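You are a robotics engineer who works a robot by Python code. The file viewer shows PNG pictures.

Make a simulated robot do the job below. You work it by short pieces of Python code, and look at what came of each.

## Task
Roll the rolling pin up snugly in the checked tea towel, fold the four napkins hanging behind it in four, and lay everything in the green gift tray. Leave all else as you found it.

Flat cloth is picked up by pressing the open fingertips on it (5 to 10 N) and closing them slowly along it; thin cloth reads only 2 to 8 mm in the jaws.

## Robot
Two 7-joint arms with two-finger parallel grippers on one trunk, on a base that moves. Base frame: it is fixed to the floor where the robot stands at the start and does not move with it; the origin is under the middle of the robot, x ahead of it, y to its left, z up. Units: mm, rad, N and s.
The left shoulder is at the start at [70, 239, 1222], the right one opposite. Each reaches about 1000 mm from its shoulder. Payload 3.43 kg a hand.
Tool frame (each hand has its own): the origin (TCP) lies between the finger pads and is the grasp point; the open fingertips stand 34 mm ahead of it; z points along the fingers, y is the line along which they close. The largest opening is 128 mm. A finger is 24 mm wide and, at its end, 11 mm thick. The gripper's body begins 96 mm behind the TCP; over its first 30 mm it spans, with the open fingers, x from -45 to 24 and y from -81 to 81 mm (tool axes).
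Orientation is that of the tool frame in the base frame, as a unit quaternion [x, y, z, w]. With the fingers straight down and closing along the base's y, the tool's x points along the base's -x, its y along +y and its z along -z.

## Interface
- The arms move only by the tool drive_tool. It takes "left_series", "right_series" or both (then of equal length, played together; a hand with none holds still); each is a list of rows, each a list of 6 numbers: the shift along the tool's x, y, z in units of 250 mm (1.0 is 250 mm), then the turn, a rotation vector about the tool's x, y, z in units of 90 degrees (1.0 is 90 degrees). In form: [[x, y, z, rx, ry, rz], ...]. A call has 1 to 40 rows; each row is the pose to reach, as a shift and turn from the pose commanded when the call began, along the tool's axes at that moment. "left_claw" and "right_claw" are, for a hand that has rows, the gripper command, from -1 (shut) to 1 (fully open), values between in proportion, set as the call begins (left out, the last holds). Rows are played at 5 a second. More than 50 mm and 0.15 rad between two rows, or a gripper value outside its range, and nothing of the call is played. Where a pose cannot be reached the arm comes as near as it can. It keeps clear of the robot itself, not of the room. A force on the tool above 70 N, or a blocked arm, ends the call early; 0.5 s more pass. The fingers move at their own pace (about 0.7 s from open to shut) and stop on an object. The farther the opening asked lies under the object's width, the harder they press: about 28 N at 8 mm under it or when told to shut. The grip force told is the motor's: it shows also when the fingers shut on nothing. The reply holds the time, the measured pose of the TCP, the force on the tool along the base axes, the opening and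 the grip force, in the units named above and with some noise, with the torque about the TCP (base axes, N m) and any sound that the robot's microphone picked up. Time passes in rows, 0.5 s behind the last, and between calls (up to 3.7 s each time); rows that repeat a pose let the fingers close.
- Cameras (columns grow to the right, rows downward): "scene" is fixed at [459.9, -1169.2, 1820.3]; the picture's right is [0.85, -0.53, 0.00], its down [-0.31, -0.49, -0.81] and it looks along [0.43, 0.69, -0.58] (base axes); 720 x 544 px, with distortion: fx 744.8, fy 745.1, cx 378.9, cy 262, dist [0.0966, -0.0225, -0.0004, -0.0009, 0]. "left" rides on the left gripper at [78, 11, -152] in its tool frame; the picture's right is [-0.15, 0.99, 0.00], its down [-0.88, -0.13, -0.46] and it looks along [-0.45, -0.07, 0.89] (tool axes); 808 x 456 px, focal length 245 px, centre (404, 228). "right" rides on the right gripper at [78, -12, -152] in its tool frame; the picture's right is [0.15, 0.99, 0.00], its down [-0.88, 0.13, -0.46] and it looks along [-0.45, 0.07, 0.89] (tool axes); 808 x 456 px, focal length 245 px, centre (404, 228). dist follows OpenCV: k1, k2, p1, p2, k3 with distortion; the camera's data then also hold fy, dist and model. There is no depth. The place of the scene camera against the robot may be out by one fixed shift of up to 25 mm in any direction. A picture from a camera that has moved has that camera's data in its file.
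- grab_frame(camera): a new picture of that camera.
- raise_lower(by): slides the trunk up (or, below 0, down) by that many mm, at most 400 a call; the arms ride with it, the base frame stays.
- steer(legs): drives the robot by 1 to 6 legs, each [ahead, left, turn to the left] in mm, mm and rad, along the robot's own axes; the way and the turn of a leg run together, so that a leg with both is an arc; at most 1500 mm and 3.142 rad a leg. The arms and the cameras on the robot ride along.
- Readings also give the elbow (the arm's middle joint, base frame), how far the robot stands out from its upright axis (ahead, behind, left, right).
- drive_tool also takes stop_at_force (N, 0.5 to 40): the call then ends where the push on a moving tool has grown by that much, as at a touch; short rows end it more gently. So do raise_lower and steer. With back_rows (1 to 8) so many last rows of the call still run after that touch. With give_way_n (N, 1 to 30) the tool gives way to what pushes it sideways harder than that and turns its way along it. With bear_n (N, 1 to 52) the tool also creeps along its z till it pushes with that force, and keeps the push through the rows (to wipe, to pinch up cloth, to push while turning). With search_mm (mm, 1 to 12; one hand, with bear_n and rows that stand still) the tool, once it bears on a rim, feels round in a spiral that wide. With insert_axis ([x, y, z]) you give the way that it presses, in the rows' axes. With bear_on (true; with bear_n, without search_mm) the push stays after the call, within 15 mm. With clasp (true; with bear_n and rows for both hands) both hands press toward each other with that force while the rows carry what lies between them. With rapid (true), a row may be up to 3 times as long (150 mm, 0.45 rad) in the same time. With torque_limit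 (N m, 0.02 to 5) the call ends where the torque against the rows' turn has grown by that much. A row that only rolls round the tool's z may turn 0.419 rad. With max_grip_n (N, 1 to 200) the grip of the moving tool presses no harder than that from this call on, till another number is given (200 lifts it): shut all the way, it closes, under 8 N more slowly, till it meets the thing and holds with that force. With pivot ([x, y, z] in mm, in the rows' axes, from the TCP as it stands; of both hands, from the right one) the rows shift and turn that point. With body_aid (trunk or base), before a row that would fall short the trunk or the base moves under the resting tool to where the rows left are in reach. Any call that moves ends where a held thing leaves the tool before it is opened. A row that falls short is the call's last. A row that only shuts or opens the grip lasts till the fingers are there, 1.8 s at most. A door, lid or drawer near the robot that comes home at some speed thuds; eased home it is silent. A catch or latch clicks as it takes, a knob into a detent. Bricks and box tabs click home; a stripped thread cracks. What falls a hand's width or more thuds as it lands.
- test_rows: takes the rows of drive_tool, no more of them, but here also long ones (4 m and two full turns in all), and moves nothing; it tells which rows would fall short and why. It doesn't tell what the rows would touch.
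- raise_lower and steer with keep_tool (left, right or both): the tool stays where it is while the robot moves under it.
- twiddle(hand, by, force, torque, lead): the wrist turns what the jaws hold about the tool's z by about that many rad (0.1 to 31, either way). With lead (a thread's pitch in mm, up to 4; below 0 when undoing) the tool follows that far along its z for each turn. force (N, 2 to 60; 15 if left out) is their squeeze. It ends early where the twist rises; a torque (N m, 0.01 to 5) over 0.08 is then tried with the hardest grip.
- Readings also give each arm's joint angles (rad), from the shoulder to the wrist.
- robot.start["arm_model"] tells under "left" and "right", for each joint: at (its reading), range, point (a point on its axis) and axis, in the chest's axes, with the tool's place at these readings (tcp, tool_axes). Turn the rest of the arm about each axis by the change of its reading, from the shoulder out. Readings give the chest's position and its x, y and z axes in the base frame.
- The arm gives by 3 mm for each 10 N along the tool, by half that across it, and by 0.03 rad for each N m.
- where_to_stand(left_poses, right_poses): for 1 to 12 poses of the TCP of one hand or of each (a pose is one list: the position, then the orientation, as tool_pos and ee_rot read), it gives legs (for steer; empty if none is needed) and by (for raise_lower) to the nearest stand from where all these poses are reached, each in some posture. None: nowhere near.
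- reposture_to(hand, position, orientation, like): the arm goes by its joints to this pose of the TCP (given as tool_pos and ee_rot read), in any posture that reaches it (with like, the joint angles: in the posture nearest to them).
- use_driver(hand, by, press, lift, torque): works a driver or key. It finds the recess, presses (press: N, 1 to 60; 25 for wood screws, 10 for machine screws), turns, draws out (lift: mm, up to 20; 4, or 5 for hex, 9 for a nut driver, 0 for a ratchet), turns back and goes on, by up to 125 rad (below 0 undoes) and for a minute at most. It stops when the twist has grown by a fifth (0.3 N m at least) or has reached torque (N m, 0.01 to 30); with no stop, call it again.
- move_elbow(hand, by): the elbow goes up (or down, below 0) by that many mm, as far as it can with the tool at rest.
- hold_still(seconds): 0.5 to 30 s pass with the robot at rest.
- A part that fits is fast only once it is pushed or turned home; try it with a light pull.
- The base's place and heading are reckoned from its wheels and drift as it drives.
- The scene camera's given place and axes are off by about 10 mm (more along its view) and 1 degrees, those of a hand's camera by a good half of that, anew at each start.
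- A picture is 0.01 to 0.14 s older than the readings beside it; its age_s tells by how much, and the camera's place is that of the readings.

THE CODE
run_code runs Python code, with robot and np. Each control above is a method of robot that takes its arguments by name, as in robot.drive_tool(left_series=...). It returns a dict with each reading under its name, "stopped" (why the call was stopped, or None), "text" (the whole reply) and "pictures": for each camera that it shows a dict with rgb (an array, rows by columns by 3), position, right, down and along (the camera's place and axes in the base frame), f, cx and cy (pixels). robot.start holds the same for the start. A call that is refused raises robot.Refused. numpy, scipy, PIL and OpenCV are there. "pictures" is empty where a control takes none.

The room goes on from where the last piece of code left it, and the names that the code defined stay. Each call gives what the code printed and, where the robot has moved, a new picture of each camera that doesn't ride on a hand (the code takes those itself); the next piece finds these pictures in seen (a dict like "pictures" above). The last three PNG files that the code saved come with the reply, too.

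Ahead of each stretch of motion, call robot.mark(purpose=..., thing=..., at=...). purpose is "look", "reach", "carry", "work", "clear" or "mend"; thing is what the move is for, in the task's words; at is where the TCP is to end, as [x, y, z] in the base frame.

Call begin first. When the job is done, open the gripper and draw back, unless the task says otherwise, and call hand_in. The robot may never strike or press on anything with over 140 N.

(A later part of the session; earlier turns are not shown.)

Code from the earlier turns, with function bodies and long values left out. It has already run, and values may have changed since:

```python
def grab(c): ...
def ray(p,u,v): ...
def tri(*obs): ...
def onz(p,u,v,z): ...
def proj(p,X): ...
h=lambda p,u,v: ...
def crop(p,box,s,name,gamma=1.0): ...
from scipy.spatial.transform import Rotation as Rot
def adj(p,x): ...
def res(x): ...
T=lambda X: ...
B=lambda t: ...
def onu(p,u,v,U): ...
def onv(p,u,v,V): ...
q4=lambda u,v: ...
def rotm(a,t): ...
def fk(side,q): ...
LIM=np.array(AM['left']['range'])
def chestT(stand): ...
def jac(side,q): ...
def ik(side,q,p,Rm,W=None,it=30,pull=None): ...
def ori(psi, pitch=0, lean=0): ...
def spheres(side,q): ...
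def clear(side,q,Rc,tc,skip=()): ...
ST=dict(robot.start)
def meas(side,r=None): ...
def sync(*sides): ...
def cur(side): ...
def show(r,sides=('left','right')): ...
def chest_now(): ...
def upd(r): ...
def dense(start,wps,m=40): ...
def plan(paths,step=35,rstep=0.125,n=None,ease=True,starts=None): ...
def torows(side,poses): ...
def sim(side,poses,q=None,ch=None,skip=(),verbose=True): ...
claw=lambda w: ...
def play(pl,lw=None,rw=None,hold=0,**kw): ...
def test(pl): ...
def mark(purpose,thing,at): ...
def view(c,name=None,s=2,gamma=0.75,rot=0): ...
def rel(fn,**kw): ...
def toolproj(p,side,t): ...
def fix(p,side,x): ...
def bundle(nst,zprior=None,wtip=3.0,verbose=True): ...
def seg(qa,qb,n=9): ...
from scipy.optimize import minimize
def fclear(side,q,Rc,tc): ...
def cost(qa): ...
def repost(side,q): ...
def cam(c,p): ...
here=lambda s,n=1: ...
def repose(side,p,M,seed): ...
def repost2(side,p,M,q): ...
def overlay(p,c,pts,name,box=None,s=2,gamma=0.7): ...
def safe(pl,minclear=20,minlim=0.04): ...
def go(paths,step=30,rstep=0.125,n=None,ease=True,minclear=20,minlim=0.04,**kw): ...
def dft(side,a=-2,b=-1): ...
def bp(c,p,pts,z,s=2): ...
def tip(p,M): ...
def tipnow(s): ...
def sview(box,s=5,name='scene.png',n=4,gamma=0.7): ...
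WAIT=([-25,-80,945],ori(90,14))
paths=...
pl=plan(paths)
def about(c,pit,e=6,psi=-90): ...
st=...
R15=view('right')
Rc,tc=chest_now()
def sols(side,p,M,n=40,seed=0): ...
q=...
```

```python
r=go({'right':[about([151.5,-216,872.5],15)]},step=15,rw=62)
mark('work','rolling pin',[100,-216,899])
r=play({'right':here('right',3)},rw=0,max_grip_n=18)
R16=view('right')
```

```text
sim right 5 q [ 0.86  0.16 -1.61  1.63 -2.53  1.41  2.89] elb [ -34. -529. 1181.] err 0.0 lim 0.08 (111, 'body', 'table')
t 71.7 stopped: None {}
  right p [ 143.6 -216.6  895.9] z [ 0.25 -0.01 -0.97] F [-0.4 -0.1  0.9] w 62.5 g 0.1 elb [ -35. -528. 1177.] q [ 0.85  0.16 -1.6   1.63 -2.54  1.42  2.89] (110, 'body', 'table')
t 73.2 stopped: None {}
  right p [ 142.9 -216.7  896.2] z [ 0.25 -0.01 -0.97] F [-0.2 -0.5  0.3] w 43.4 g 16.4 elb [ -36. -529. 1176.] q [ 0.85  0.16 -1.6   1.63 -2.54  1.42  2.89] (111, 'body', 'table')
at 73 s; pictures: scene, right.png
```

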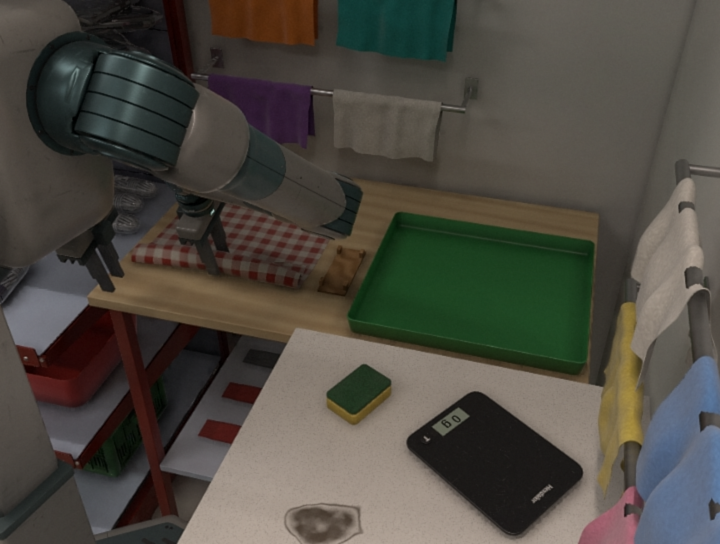

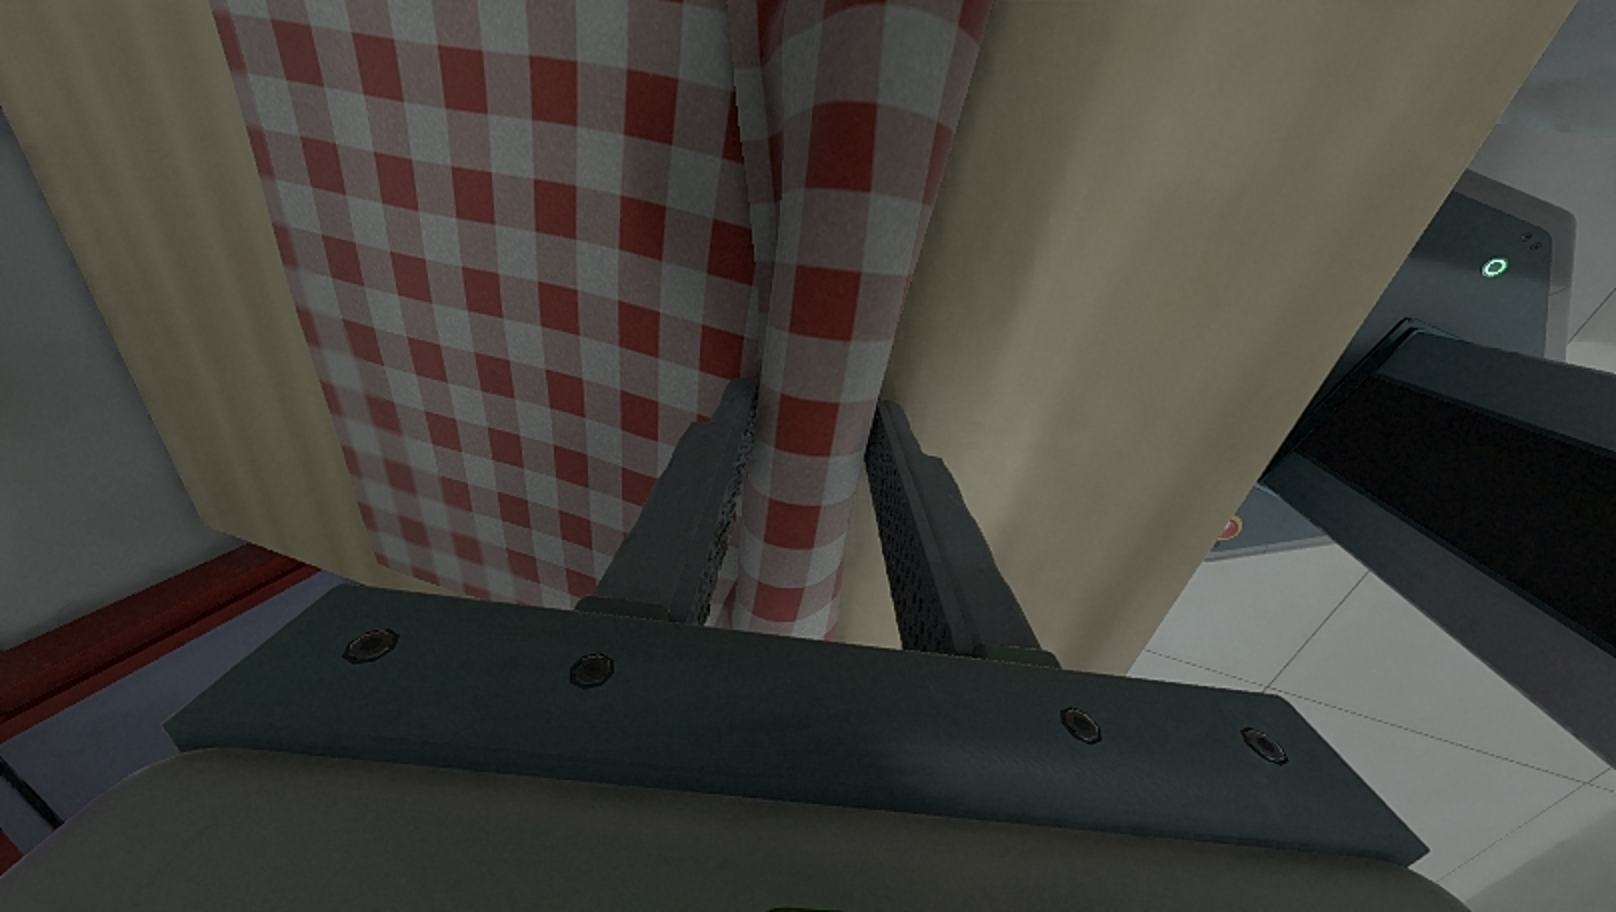

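```python
sync()
E=9.5
w=[about([140,-216,876],11,E)]+[about([140-55*t,-216,876+1.0*t],11-41*t,E) for t in(0.25,0.5,0.75,1)]
r=go({'right':w},step=8,rstep=0.07)
R17=view('right');L17=view('left')
```

```text
sim right 13 q [ 0.89 -0.02 -1.45  1.07 -1.83  1.69  2.45] elb [  -7. -454. 1193.] err 0.0 lim 0.13 (86, 'body', 'table')
t 76.4 stopped: None {}
  right p [  97.7 -215.9  898.6] z [-0.5   0.   -0.87] F [-0.2  1.9 -1.2] w 42.2 g 16.1 elb [  -6. -458. 1192.] q [ 0.89 -0.01 -1.46  1.1  -1.83  1.7   2.46] (89, 'body', 'table')
at 76 s; pictures: scene, right.png, left.png
```

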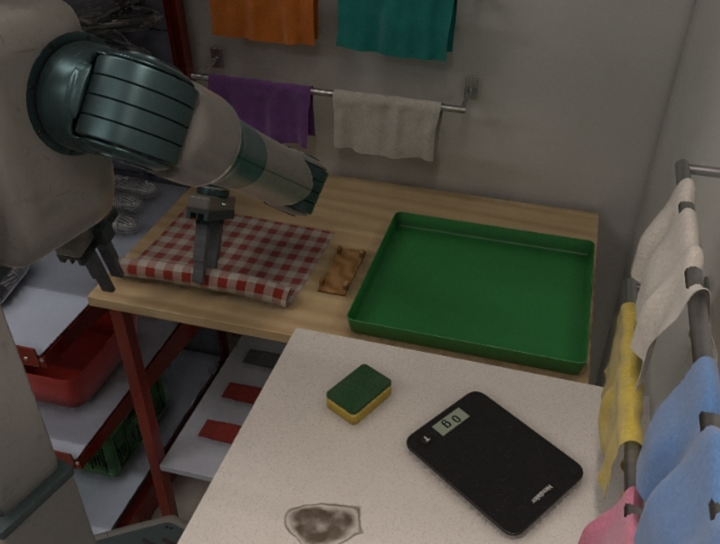

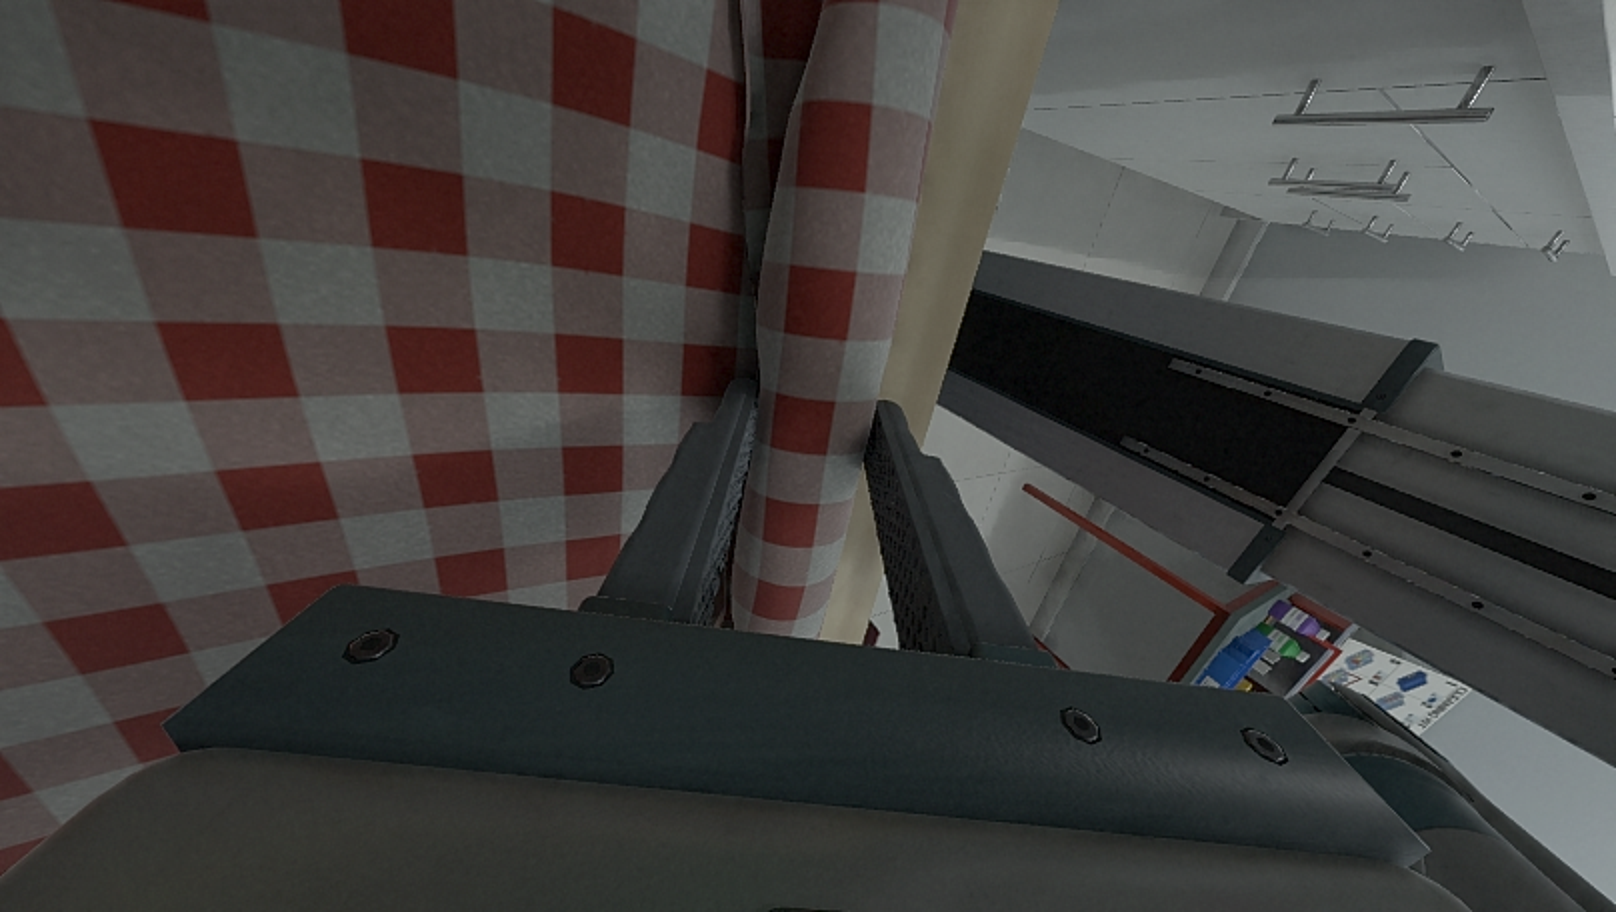

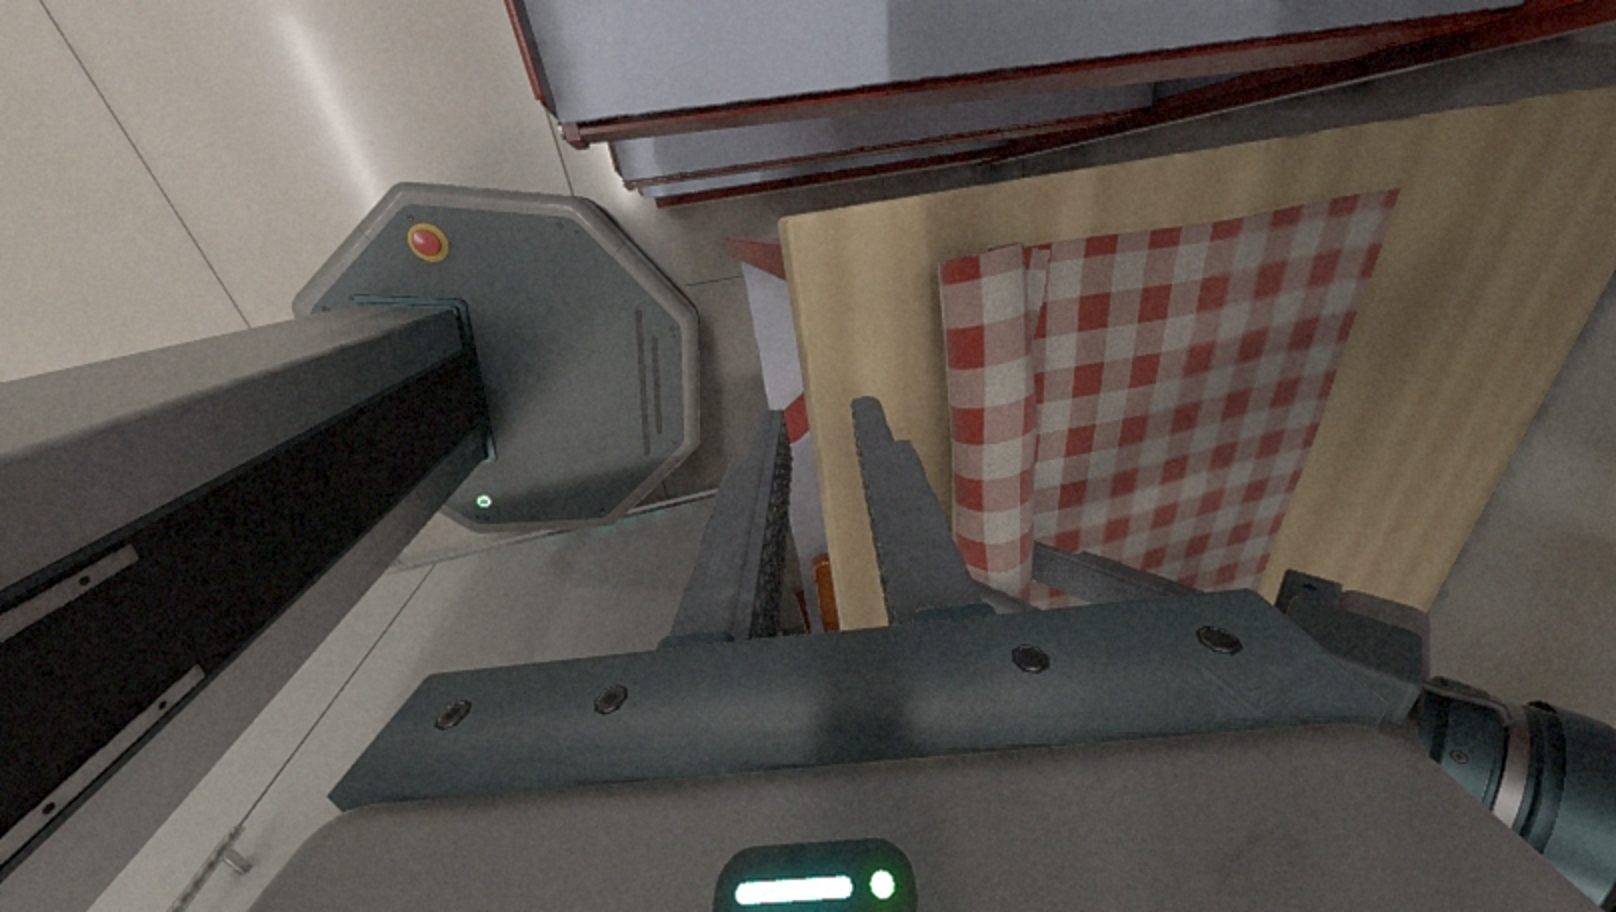

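```python
p,M=cur('right')
r=play(plan({'right':[(p+[0,0,-7],M)]},step=1.5,ease=False),stop_at_force=3)
mark('clear','rolling pin',[130,-216,960])
p,M=cur('right')
pl=plan({'right':[(p+[0,0,2],M),(p-45*M[:,2]+[0,0,4],M),(p-70*M[:,2]+[10,-25,40],ori(-90,-12))]},step=20)
pl['right']=[(p+[0,0,1],M)]*2+pl['right']
assert safe(pl)
r=play(pl,rw=50)
R18=view('right');L18=view('left')
```

```text
t 77.5 stopped: stopped in row 3 (right hand): the force on the tool changed by as much as was asked; the commanded pose now lies on the row's line, as far along as the tool got {}
  right p [  97.9 -215.9  897. ] z [-0.5  -0.   -0.87] F [-1.3  1.5  0.4] w 42.2 g 15.9 elb [  -6. -458. 1192.] q [ 0.89 -0.02 -1.46  1.09 -1.83  1.69  2.46] (88, 'body', 'table')
 sim right 9 q [ 1.02  0.13 -1.42  1.49 -1.93  1.69  2.67] elb [  11. -526. 1239.] err 0.0 lim 0.26 (86, 'body', 'table')
t 79.9 stopped: None {}
  right p [ 142.5 -240.2  998. ] z [-0.21 -0.   -0.98] F [-0.6  0.3  0.6] w 49.6 g 0.0 elb [  12. -528. 1238.] q [ 1.02  0.13 -1.42  1.52 -1.93  1.69  2.69] (216, 'body', 'table')
at 80 s; pictures: scene, right.png, left.png
```

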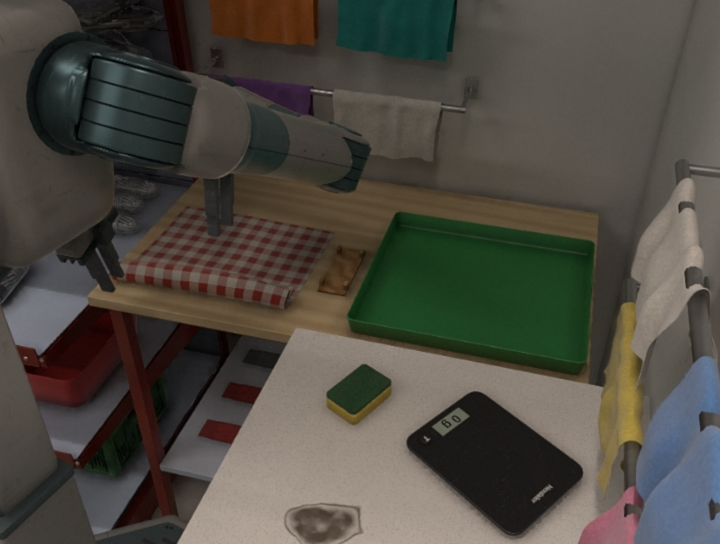

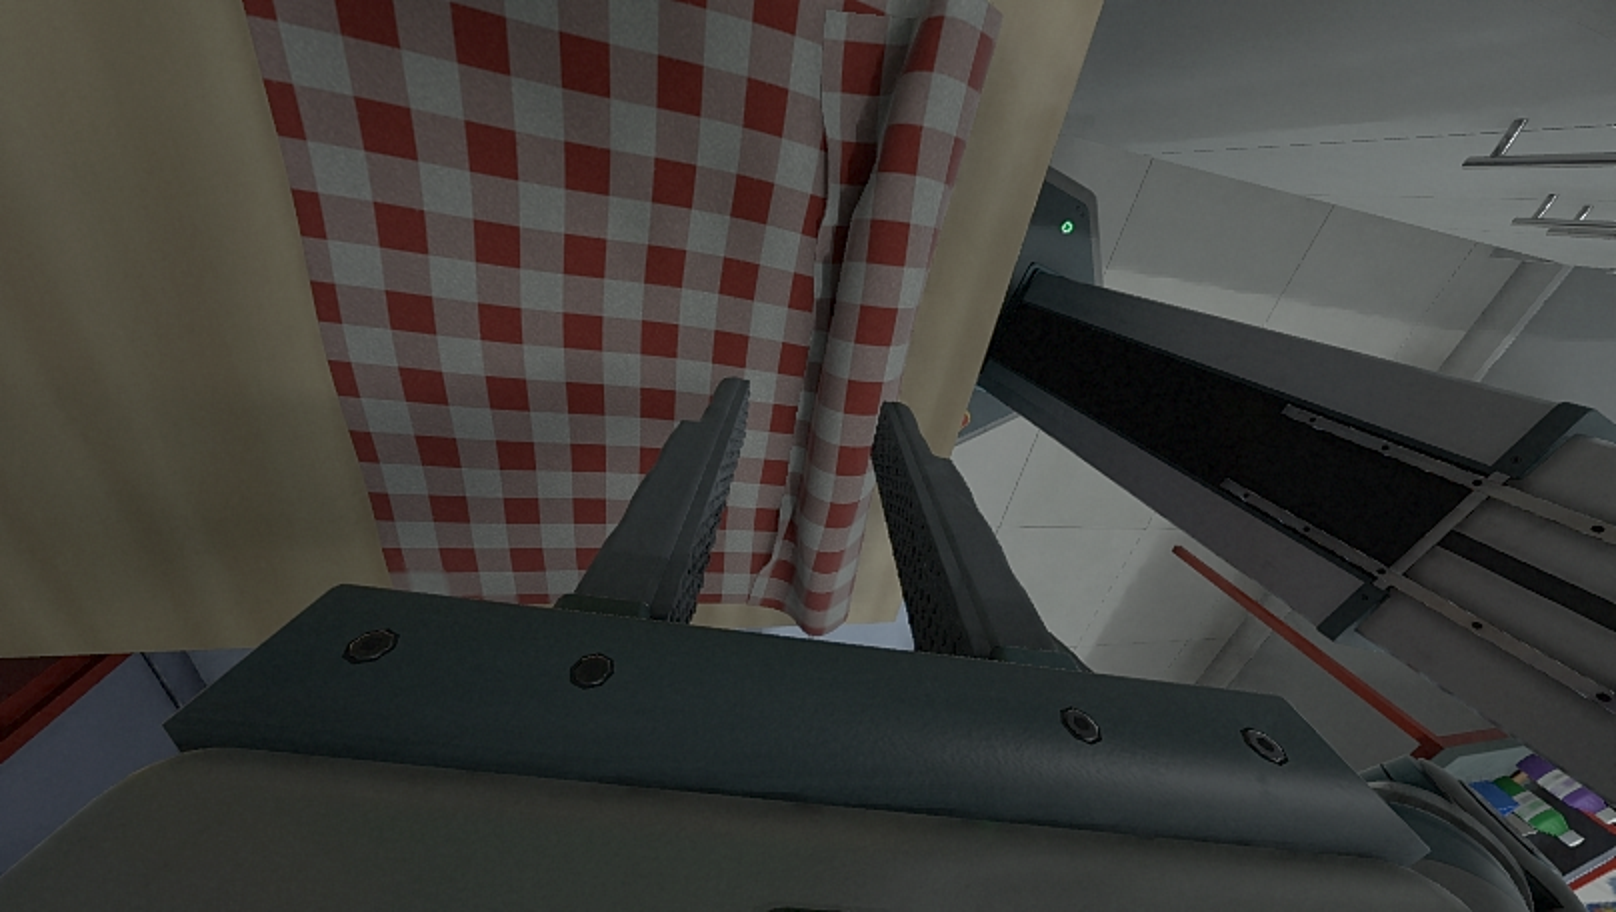

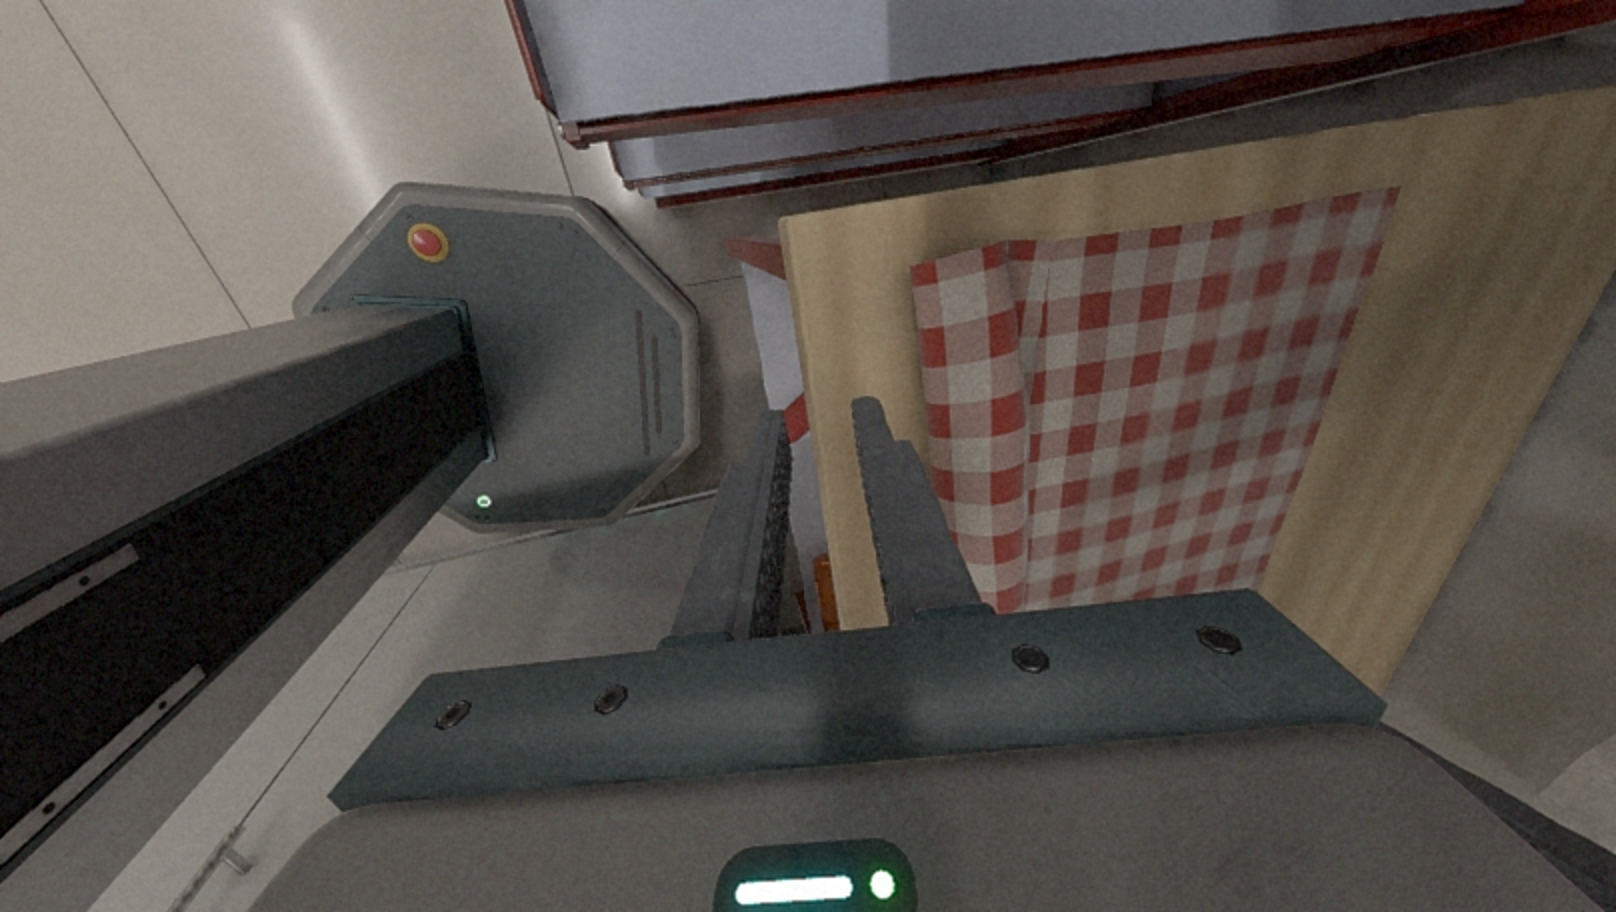

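```python
print('rear',bp('left',L18,[(912,266),(930,420),(945,520)],873),bp('right',R18,[(1000,20),(945,230),(912,340),(866,520),(850,610)],873))
print('front',bp('right',R18,[(850,220),(830,330),(805,480)],873))
print('far',bp('right',R18,[(245,5),(330,370),(388,585)],852),bp('left',L18,[(1399,186)],852))
Rc,tc=chest_now()
def palm(c,s,R=21.5,pit=76,yaw=0):
    M=Rot.from_euler('z',yaw,degrees=True).as_matrix()@ori(0,pit)
    return (np.array(c,float)+(R+12)*M[:,0]+(s-34)*M[:,2],M)
q0=np.array(ST['right_joint angles'])
ls=np.array([c for c,_,_ in spheres('left',ST['left_joint angles'])]+[fk('left',ST['left_joint angles'])[0]])
def segR(qa,qb,n=9):
    qs=[qa+(qb-qa)*a for a in np.linspace(0,1,n)];ps=np.array([fk('right',q)[0] for q in qs])
    d=ps[-1]-ps[0];Ln=np.linalg.norm(d);d/=Ln;s=np.clip((ps-ps[0])@d,0,Ln)
    dev=np.linalg.norm(ps-ps[0]-s[:,None]*d,axis=1).max()
    dr=min(min(np.linalg.norm(ls-c,axis=1).min() for c in [x for x,_,_ in spheres('right',q)]+[fk('right',q)[0]]) for q in qs)
    return np.linalg.norm(np.diff(ps,axis=0),axis=1).sum(),dev,min(ps[0,2],ps[-1,2])-ps[:,2].min(),dr,ps,qs
for tgt in [(palm([75,-216,873],8)[0]+[0,0,40],ori(0,76)),(palm([75,-216,873],8)[0]+[20,-60,90],ori(0,70))]:
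  for j3 in(-1.2,-1.6):
    seed=np.array([0.3,0.25,j3,1.7,-1.1,-1.2,-1.5])
    q1,e,a=ik('right',seed,Rc.T@(tgt[0]-tc),Rc.T@tgt[1],it=60,pull=seed)
    Ln,dev,sink,dr,ps,qs=segR(q0,q1);print(q1.round(2),round(Ln),round(dev),round(sink),round(dr));print('  ',[(Rc@p+tc).round(0) for p in ps[1:-1]])
```

```text
rear [[  42.1  -25.9  873. ]
 [  47.7 -102.2  873. ]
 [  54.5 -166.5  873. ]] [[  57.1 -398.1  873. ]
 [  57.  -312.2  873. ]
 [  59.6 -253.4  873. ]
 [  59.2 -126.7  873. ]
 [  53.1  -41.6  873. ]]
front [[ 108.9 -309.1  873. ]
 [ 109.  -253.7  873. ]
 [ 107.7 -157.1  873. ]]
far [[ 353.7 -345.1  852. ]
 [ 361.  -199.3  852. ]
 [ 363.8  -54.5  852. ]] [[355.9 -33.8 852. ]]
[ 0.13  0.3  -1.41  1.83 -1.13 -1.19 -1.66] 548 233 0 35
   [array([ 101., -147.,  974.]), array([ 74., -69., 983.]), array([  65.,  -18., 1012.]), array([  76.,   -2., 1043.]), array([  96.,  -22., 1057.]), array([ 110.,  -71., 1044.]), array([ 102., -140., 1006.])]
[ 0.25  0.31 -1.56  1.83 -1.07 -1.32 -1.59] 545 233 0 34
   [array([ 102., -147.,  974.]), array([ 75., -69., 983.]), array([  67.,  -18., 1012.]), array([  76.,   -2., 1042.]), array([  96.,  -21., 1056.]), array([ 110.,  -70., 1042.]), array([ 102., -139., 1004.])]
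[ 0.23  0.43 -1.37  2.08 -0.84 -1.27 -1.84] 615 246 12 83
   [array([  97., -146.,  988.]), array([  68.,  -71., 1016.]), array([  63.,  -29., 1064.]), array([  79.,  -26., 1109.]), array([ 108.,  -60., 1128.]), array([ 129., -122., 1113.]), array([ 123., -198., 1066.])]
[ 0.36  0.44 -1.52  2.08 -0.81 -1.37 -1.74] 605 244 13 83
   [array([  99., -148.,  988.]), array([  71.,  -74., 1014.]), array([  64.,  -31., 1061.]), array([  79.,  -27., 1104.]), array([ 107.,  -58., 1124.]), array([ 128., -118., 1109.]), array([ 123., -195., 1062.])]
at 80 s; pictures: none, as the robot has not moved
```

```python
PAL=(palm([80,-216,873],8)[0]+[0,0,25],ori(0,76))
seed=np.array([0.2,0.25,-1.4,1.7,-1.1,-1.2,-1.5])
q1,e,a=ik('right',seed,Rc.T@(PAL[0]-tc),Rc.T@PAL[1],it=60,pull=seed)
def costR(qa):
    c=0
    for k,(a,b) in enumerate(((q0,qa),(qa,q1))):
        Ln,dev,sink,dr,ps,qs=segR(a,b,6)
        zmin=min((Rc@(fk('right',q)[0]+34*fk('right',q)[1][:,2])+tc)[2] for q in qs[1:-1]+[qa])
        cl=min(fclear('right',q,Rc,tc) for q in qs[1:-1]+[qa])
        c+=Ln+5*max(0,dev-140)+5*max(0,sink-25)+5*max(0,190-dr)+50*np.abs(b-a).max()+5*max(0,(965 if k==0 else 930)-zmin)+10*max(0,50-cl)
    return c+3000*np.maximum(0,np.maximum(LIM[:,0]+.1-qa,qa-LIM[:,1]+.1)).sum()+2000*max(0,qa[5]+0.35)
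out=[]
for s in([0.3,0.5,-0.9,1.7,-1.2,-0.4,-1.3],[0.5,0.6,-1.0,1.5,-1.5,-0.4,0]):
    o=minimize(costR,np.array(s),method='Powell',options={'maxfev':700});out.append(o);print(o.x.round(2),round(o.fun))
qa=min(out,key=lambda o:o.fun).x
for a,b in((q0,qa),(qa,q1)):
    Ln,dev,sink,dr,ps,qs=segR(a,b);print(round(Ln),round(dev),round(sink),round(dr))
    for q,p in zip(qs,ps):print('   ',(Rc@p+tc).round(0),(Rc@fk('right',q)[1][:,2]).round(2),(Rc@fk('right',q)[1][:,0]).round(2),clear('right',q,Rc,tc))
```

```text
[ 0.48  0.47 -1.23  1.72 -1.97 -0.35 -0.01] 1319
[ 0.48  0.42 -1.22  1.64 -2.01 -0.35  0.05] 1336
290 115 29 190
    [ 139. -239. 1000.] [-0.21 -0.   -0.98] [ 0. -1.  0.] (216, 'body', 'table')
    [ 142. -198.  979.] [-0.13  0.25 -0.96] [ 0.26 -0.93 -0.28] (201, 'body', 'table')
    [ 150. -163.  971.] [-0.04  0.47 -0.88] [ 0.51 -0.75 -0.42] (179, 'body', 'table')
    [ 162. -138.  977.] [ 0.08  0.65 -0.75] [ 0.73 -0.55 -0.4 ] (153, 'body', 'table')
    [ 175. -126.  992.] [ 0.22  0.78 -0.59] [ 0.89 -0.41 -0.21] (134, 'body', 'table')
    [ 189. -129. 1015.] [ 0.37  0.84 -0.4 ] [ 0.93 -0.37  0.08] (124, 'body', 'table')
    [ 201. -147. 1041.] [ 0.51  0.83 -0.2 ] [ 0.82 -0.41  0.39] (124, 'body', 'table')
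    [ 207. -179. 1068.] [0.64 0.77 0.  ] [ 0.58 -0.48  0.66] (127, 'fore', 'counter')
    [ 205. -225. 1094.] [0.74 0.64 0.19] [ 0.23 -0.51  0.83] (107, 'fore', 'counter')
217 13 0 96
    [ 205. -225. 1094.] [0.74 0.64 0.19] [ 0.23 -0.51  0.83] (107, 'fore', 'counter')
    [ 192. -218. 1090.] [0.78 0.58 0.23] [ 0.14 -0.52  0.84] (98, 'fore', 'counter')
    [ 180. -215. 1082.] [0.83 0.5  0.24] [ 0.07 -0.52  0.85] (92, 'fore', 'counter')
    [ 168. -215. 1068.] [0.88 0.42 0.23] [ 0.01 -0.49  0.87] (86, 'fore', 'counter')
    [ 154. -216. 1049.] [0.93 0.33 0.18] [-0.02 -0.43  0.9 ] (82, 'fore', 'counter')
    [ 138. -217. 1026.] [0.97 0.24 0.11] [-0.02 -0.35  0.94] (78, 'fore', 'counter')
    [ 118. -218.  998.] [0.99 0.15 0.01] [ 0.03 -0.25  0.97] (77, 'fore', 'counter')
    [  94. -218.  968.] [ 0.99  0.07 -0.11] [ 0.12 -0.13  0.98] (74, 'fore', 'counter')
    [  63. -216.  937.] [ 0.97 -0.   -0.24] [0.24 0.   0.97] (73, 'fore', 'counter')
at 80 s; pictures: none, as the robot has not moved
```

```python
mark('reach','rolling pin',palm([81,-216,873],8)[0])
r=repost('right',qa)
R19=view('right')
pl=plan({'right':[([125,-225,1010],ori(0,84,8)),(palm([81,-216,873],8)[0]+[0,0,14],ori(0,76))]})
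print(safe(pl))
```

```text
Traceback (most recent call last):
  File "code47", line 3, in <module>
    r=repost('right',qa)
  File "code18", line 4, in repost
    return rel(robot.reposture_to,hand=side,position=[float(v) for v in Rc_@p+ST['chest position']],orientation=[float(v) for v in Rot.from_matrix(Rc_@M).as_quat()],like=[float(v) for v in q])
  File "code14", line 3, in rel
    r=upd(fn(**kw));sync();show(r);print(' base',T(list(r['robot x, y, heading'][:2])+[0]).round(0),round(np.degrees(r['robot x, y, heading'][2]-TH),1),'chest',T(r['chest position']).round(0),r['trunk travel left (down, up)']);return r
          ~~^^^^^^
Refused: it found no way there; nothing moved
at 80 s; pictures: scene
```

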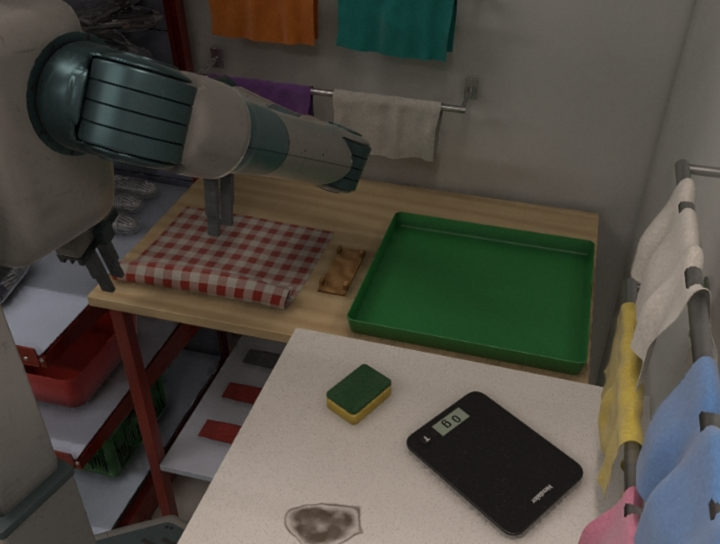

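```python
def costR(qa):
    Ln,dev,sink,dr,ps,qs=segR(q0,qa,7)
    c=Ln+5*max(0,dev-120)+10*max(0,sink-8)+8*max(0,225-segR(q0+(qa-q0)*0.2,qa,5)[3])+50*np.abs(qa-q0).max()
    c+=np.linalg.norm(fk('right',qa)[0]-fk('right',q1)[0])+50*np.abs(q1-qa).max()+10*max(0,60-fclear('right',qa,Rc,tc))
    return c+3000*np.maximum(0,np.maximum(LIM[:,0]+.1-qa,qa-LIM[:,1]+.1)).sum()+2000*max(0,qa[5]+0.35)
o=minimize(costR,np.array([0.6,0.6,-1.2,1.6,-1.9,-0.4,0]),method='Powell',options={'maxfev':700});qa=o.x;print(qa.round(2))
Ln,dev,sink,dr,ps,qs=segR(q0,qa);print(round(Ln),round(dev),round(sink),round(dr))
for q,p in zip(qs,ps):print('   ',(Rc@p+tc).round(0),(Rc@fk('right',q)[1][:,2]).round(2),clear('right',q,Rc,tc))
if min(clear('right',q,Rc,tc)[0] for q in qs)>50:
    r=repost('right',qa);R19=view('right')
```

```text
[ 0.72  0.58 -1.36  1.68 -2.73 -0.35  0.64]
297 113 28 198
    [ 139. -239. 1000.] [-0.21 -0.   -0.98] (216, 'body', 'table')
    [ 174. -224.  979.] [-0.03  0.18 -0.98] (207, 'body', 'table')
    [ 210. -215.  972.] [ 0.15  0.33 -0.93] (181, 'body', 'table')
    [ 241. -211.  979.] [ 0.33  0.46 -0.82] (161, 'body', 'table')
    [ 263. -212.  997.] [ 0.47  0.57 -0.67] (149, 'body', 'table')
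    [ 273. -217. 1024.] [ 0.57  0.66 -0.49] (147, 'body', 'table')
    [ 268. -224. 1056.] [ 0.62  0.74 -0.28] (155, 'body', 'table')
    [ 248. -235. 1091.] [ 0.6   0.8  -0.08] (173, 'body', 'table')
    [ 211. -249. 1124.] [0.52 0.84 0.12] (158, 'up', 'rwall')
t 84.4 stopped: None {}
  left p [-25.1 -79.4 942.3] z [ 0.24  0.   -0.97] F [-0.4 -0.3  0.1] w 26.4 g 0.1 elb [-377.   42. 1055.] q [-0.4  -0.07 -0.27  2.4  -0.27 -1.79 -1.23] (50, 'cam', 'shA')
  right p [ 211.9 -248.  1123.8] z [0.52 0.85 0.12] F [-2.5 -0.2  0.1] w 49.6 g 0.0 elb [-129. -687. 1197.] q [ 0.78  0.59 -1.45  1.69 -2.54 -0.37  0.48] (152, 'up', 'rwall')
 base [-353. -175.    0.] -13.0 chest [-352. -173. 1459.] [-939.0, 1.0]
at 84 s; pictures: scene, right.png
```

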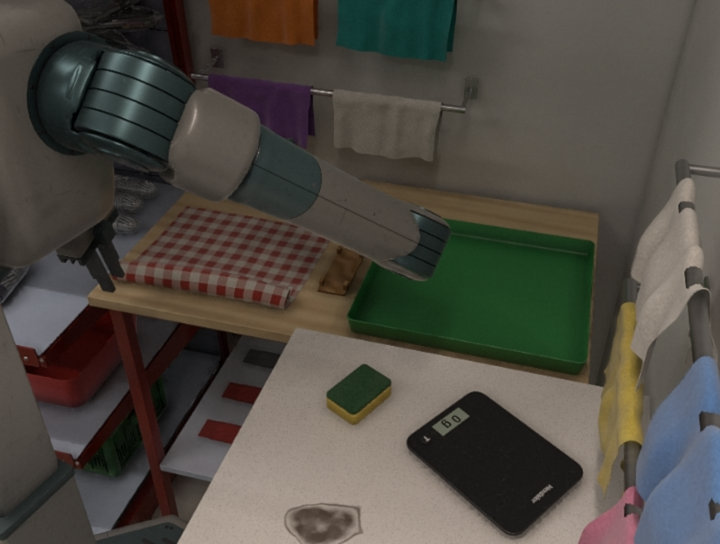

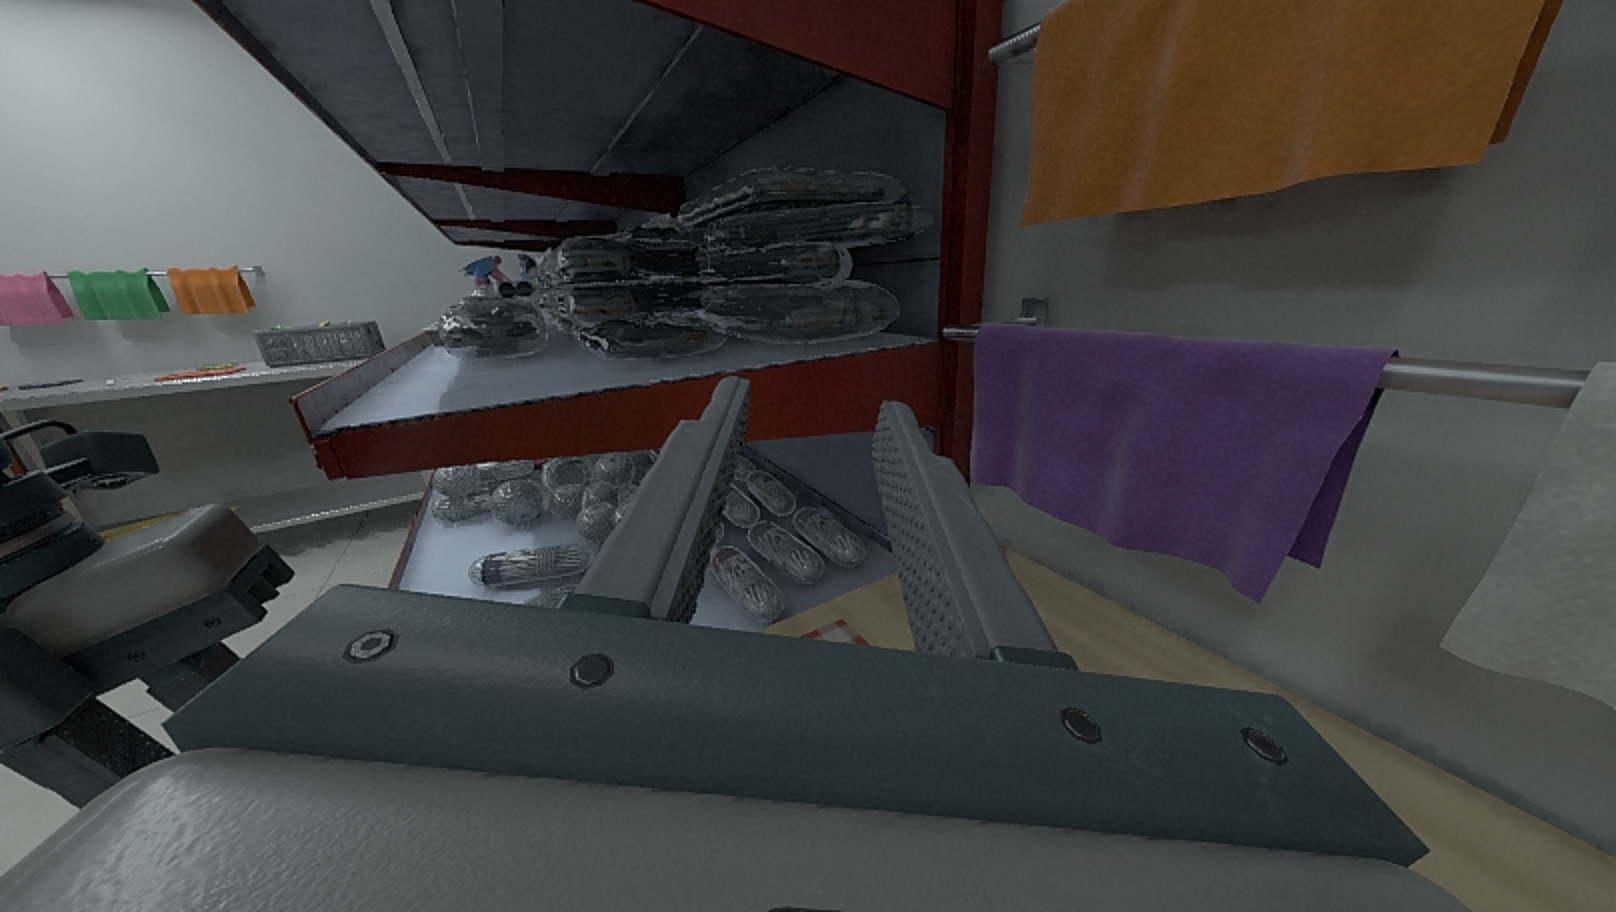

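```python
paths={'right':[([190,-235,1075],ori(0,88,25)),([125,-222,985],ori(0,80,5)),(palm([81,-216,873],8)[0]+[0,0,12],ori(0,76))]}
pl=plan(paths);ok=safe(pl);print(ok)
if ok:
    r=play(pl,rw=92);R20=view('right');L20=view('left')
```

```text
sim right 12 q [-0.53 -0.33 -0.31  1.73 -2.86 -0.03 -0.73] elb [-482. -236. 1097.] err 0.0 lim 0.0 (62, 'up', 'counter')
True
t 88.8 stopped: None {}
  right p [  64.3 -215.9  923.1] z [ 0.97 -0.01 -0.24] F [-0.6 -1.5 -0.4] w 91.8 g 0.1 elb [-262. -531. 1051.] q [ 0.24  0.29 -1.56  1.73 -1.1  -1.29 -1.52] (68, 'body', 'table')
at 89 s; pictures: scene, right.png, left.png
```

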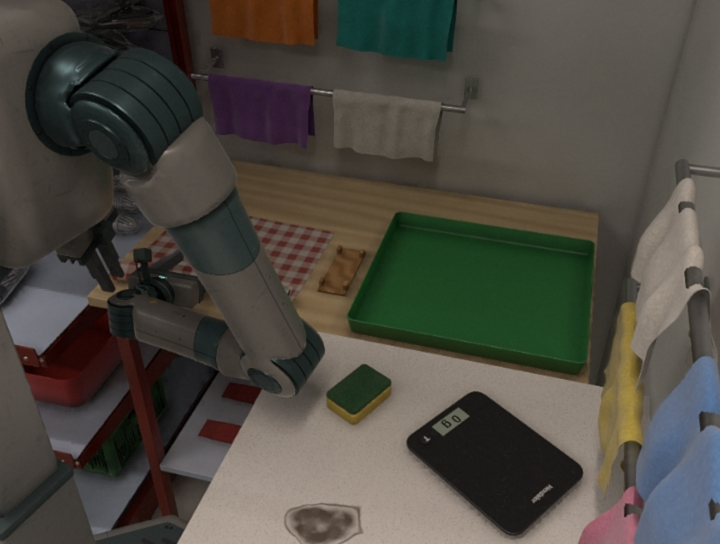

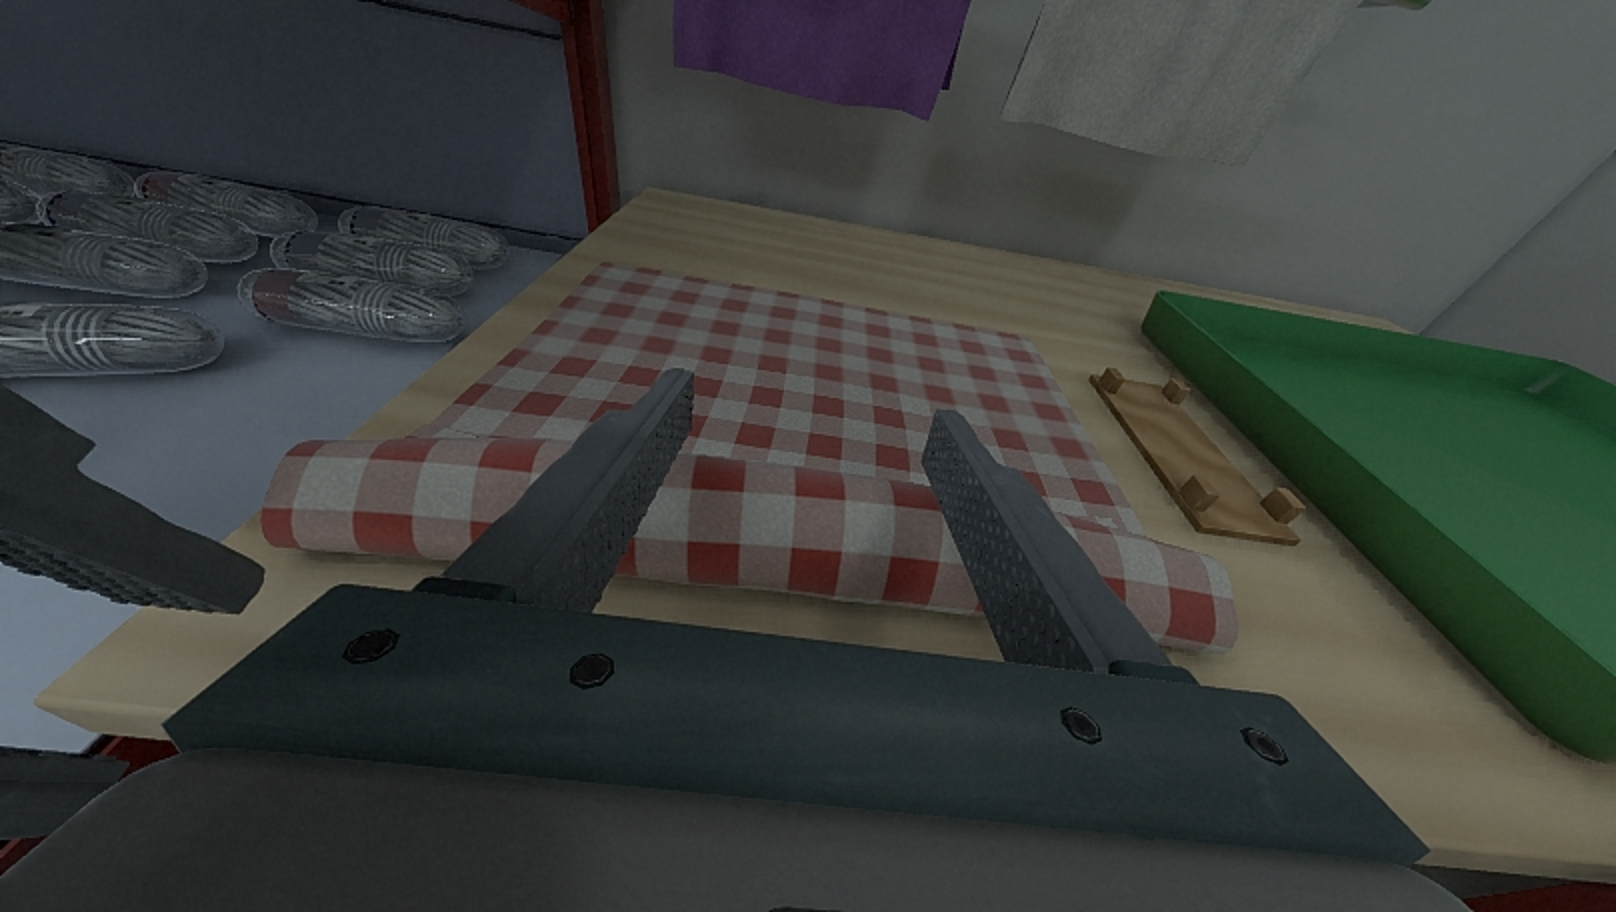

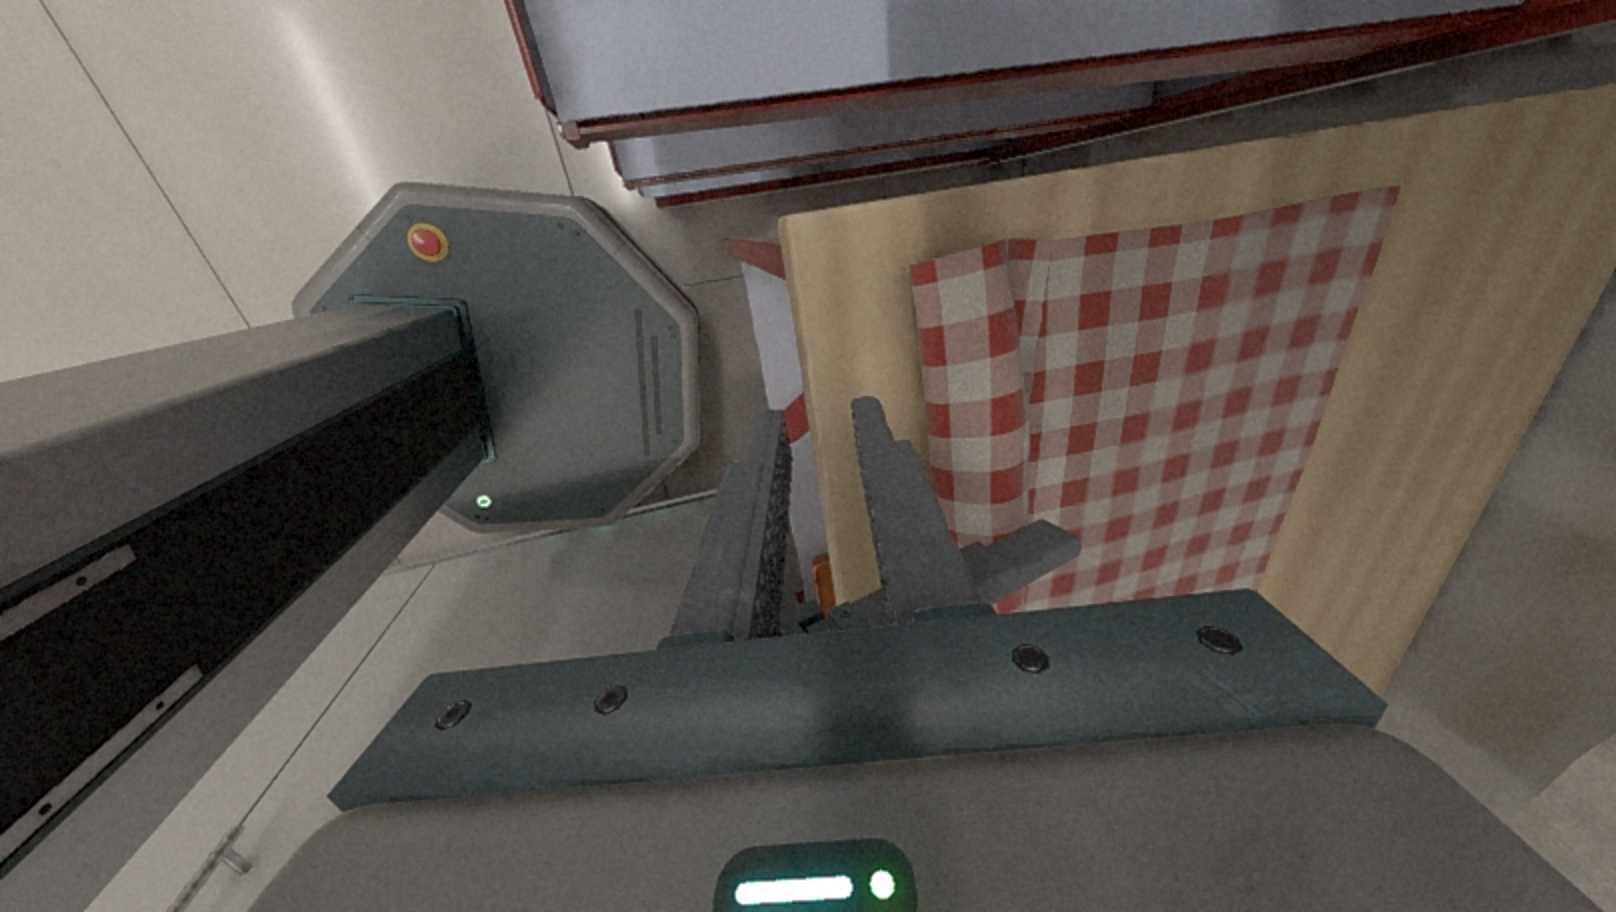

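```python
mark('work','rolling pin',[240,-216,890])
p,M=cur('right')
r=play({'right':[(p+[0,0,-4],M),(p+[0,0,-8],M)]+[(p+[0,0,-8],M)]*3},bear_n=5,insert_axis=[-1,0,0])
dft('right')
L21=view('left')
```

```text
t 90.2 stopped: None {}
  right p [  63.3 -215.9  910.3] z [ 0.97 -0.01 -0.24] F [-0.  -3.1  6. ] w 91.8 g 0.1 elb [-264. -527. 1050.] q [ 0.24  0.28 -1.56  1.68 -1.13 -1.27 -1.48] (58, 'body', 'table')
right dF [ 0.6 -1.6  6.4] dT [-0.029 -0.15   0.01 ] centre of pressure u,v 20.4 4.0
at 90 s; pictures: scene, left.png
```

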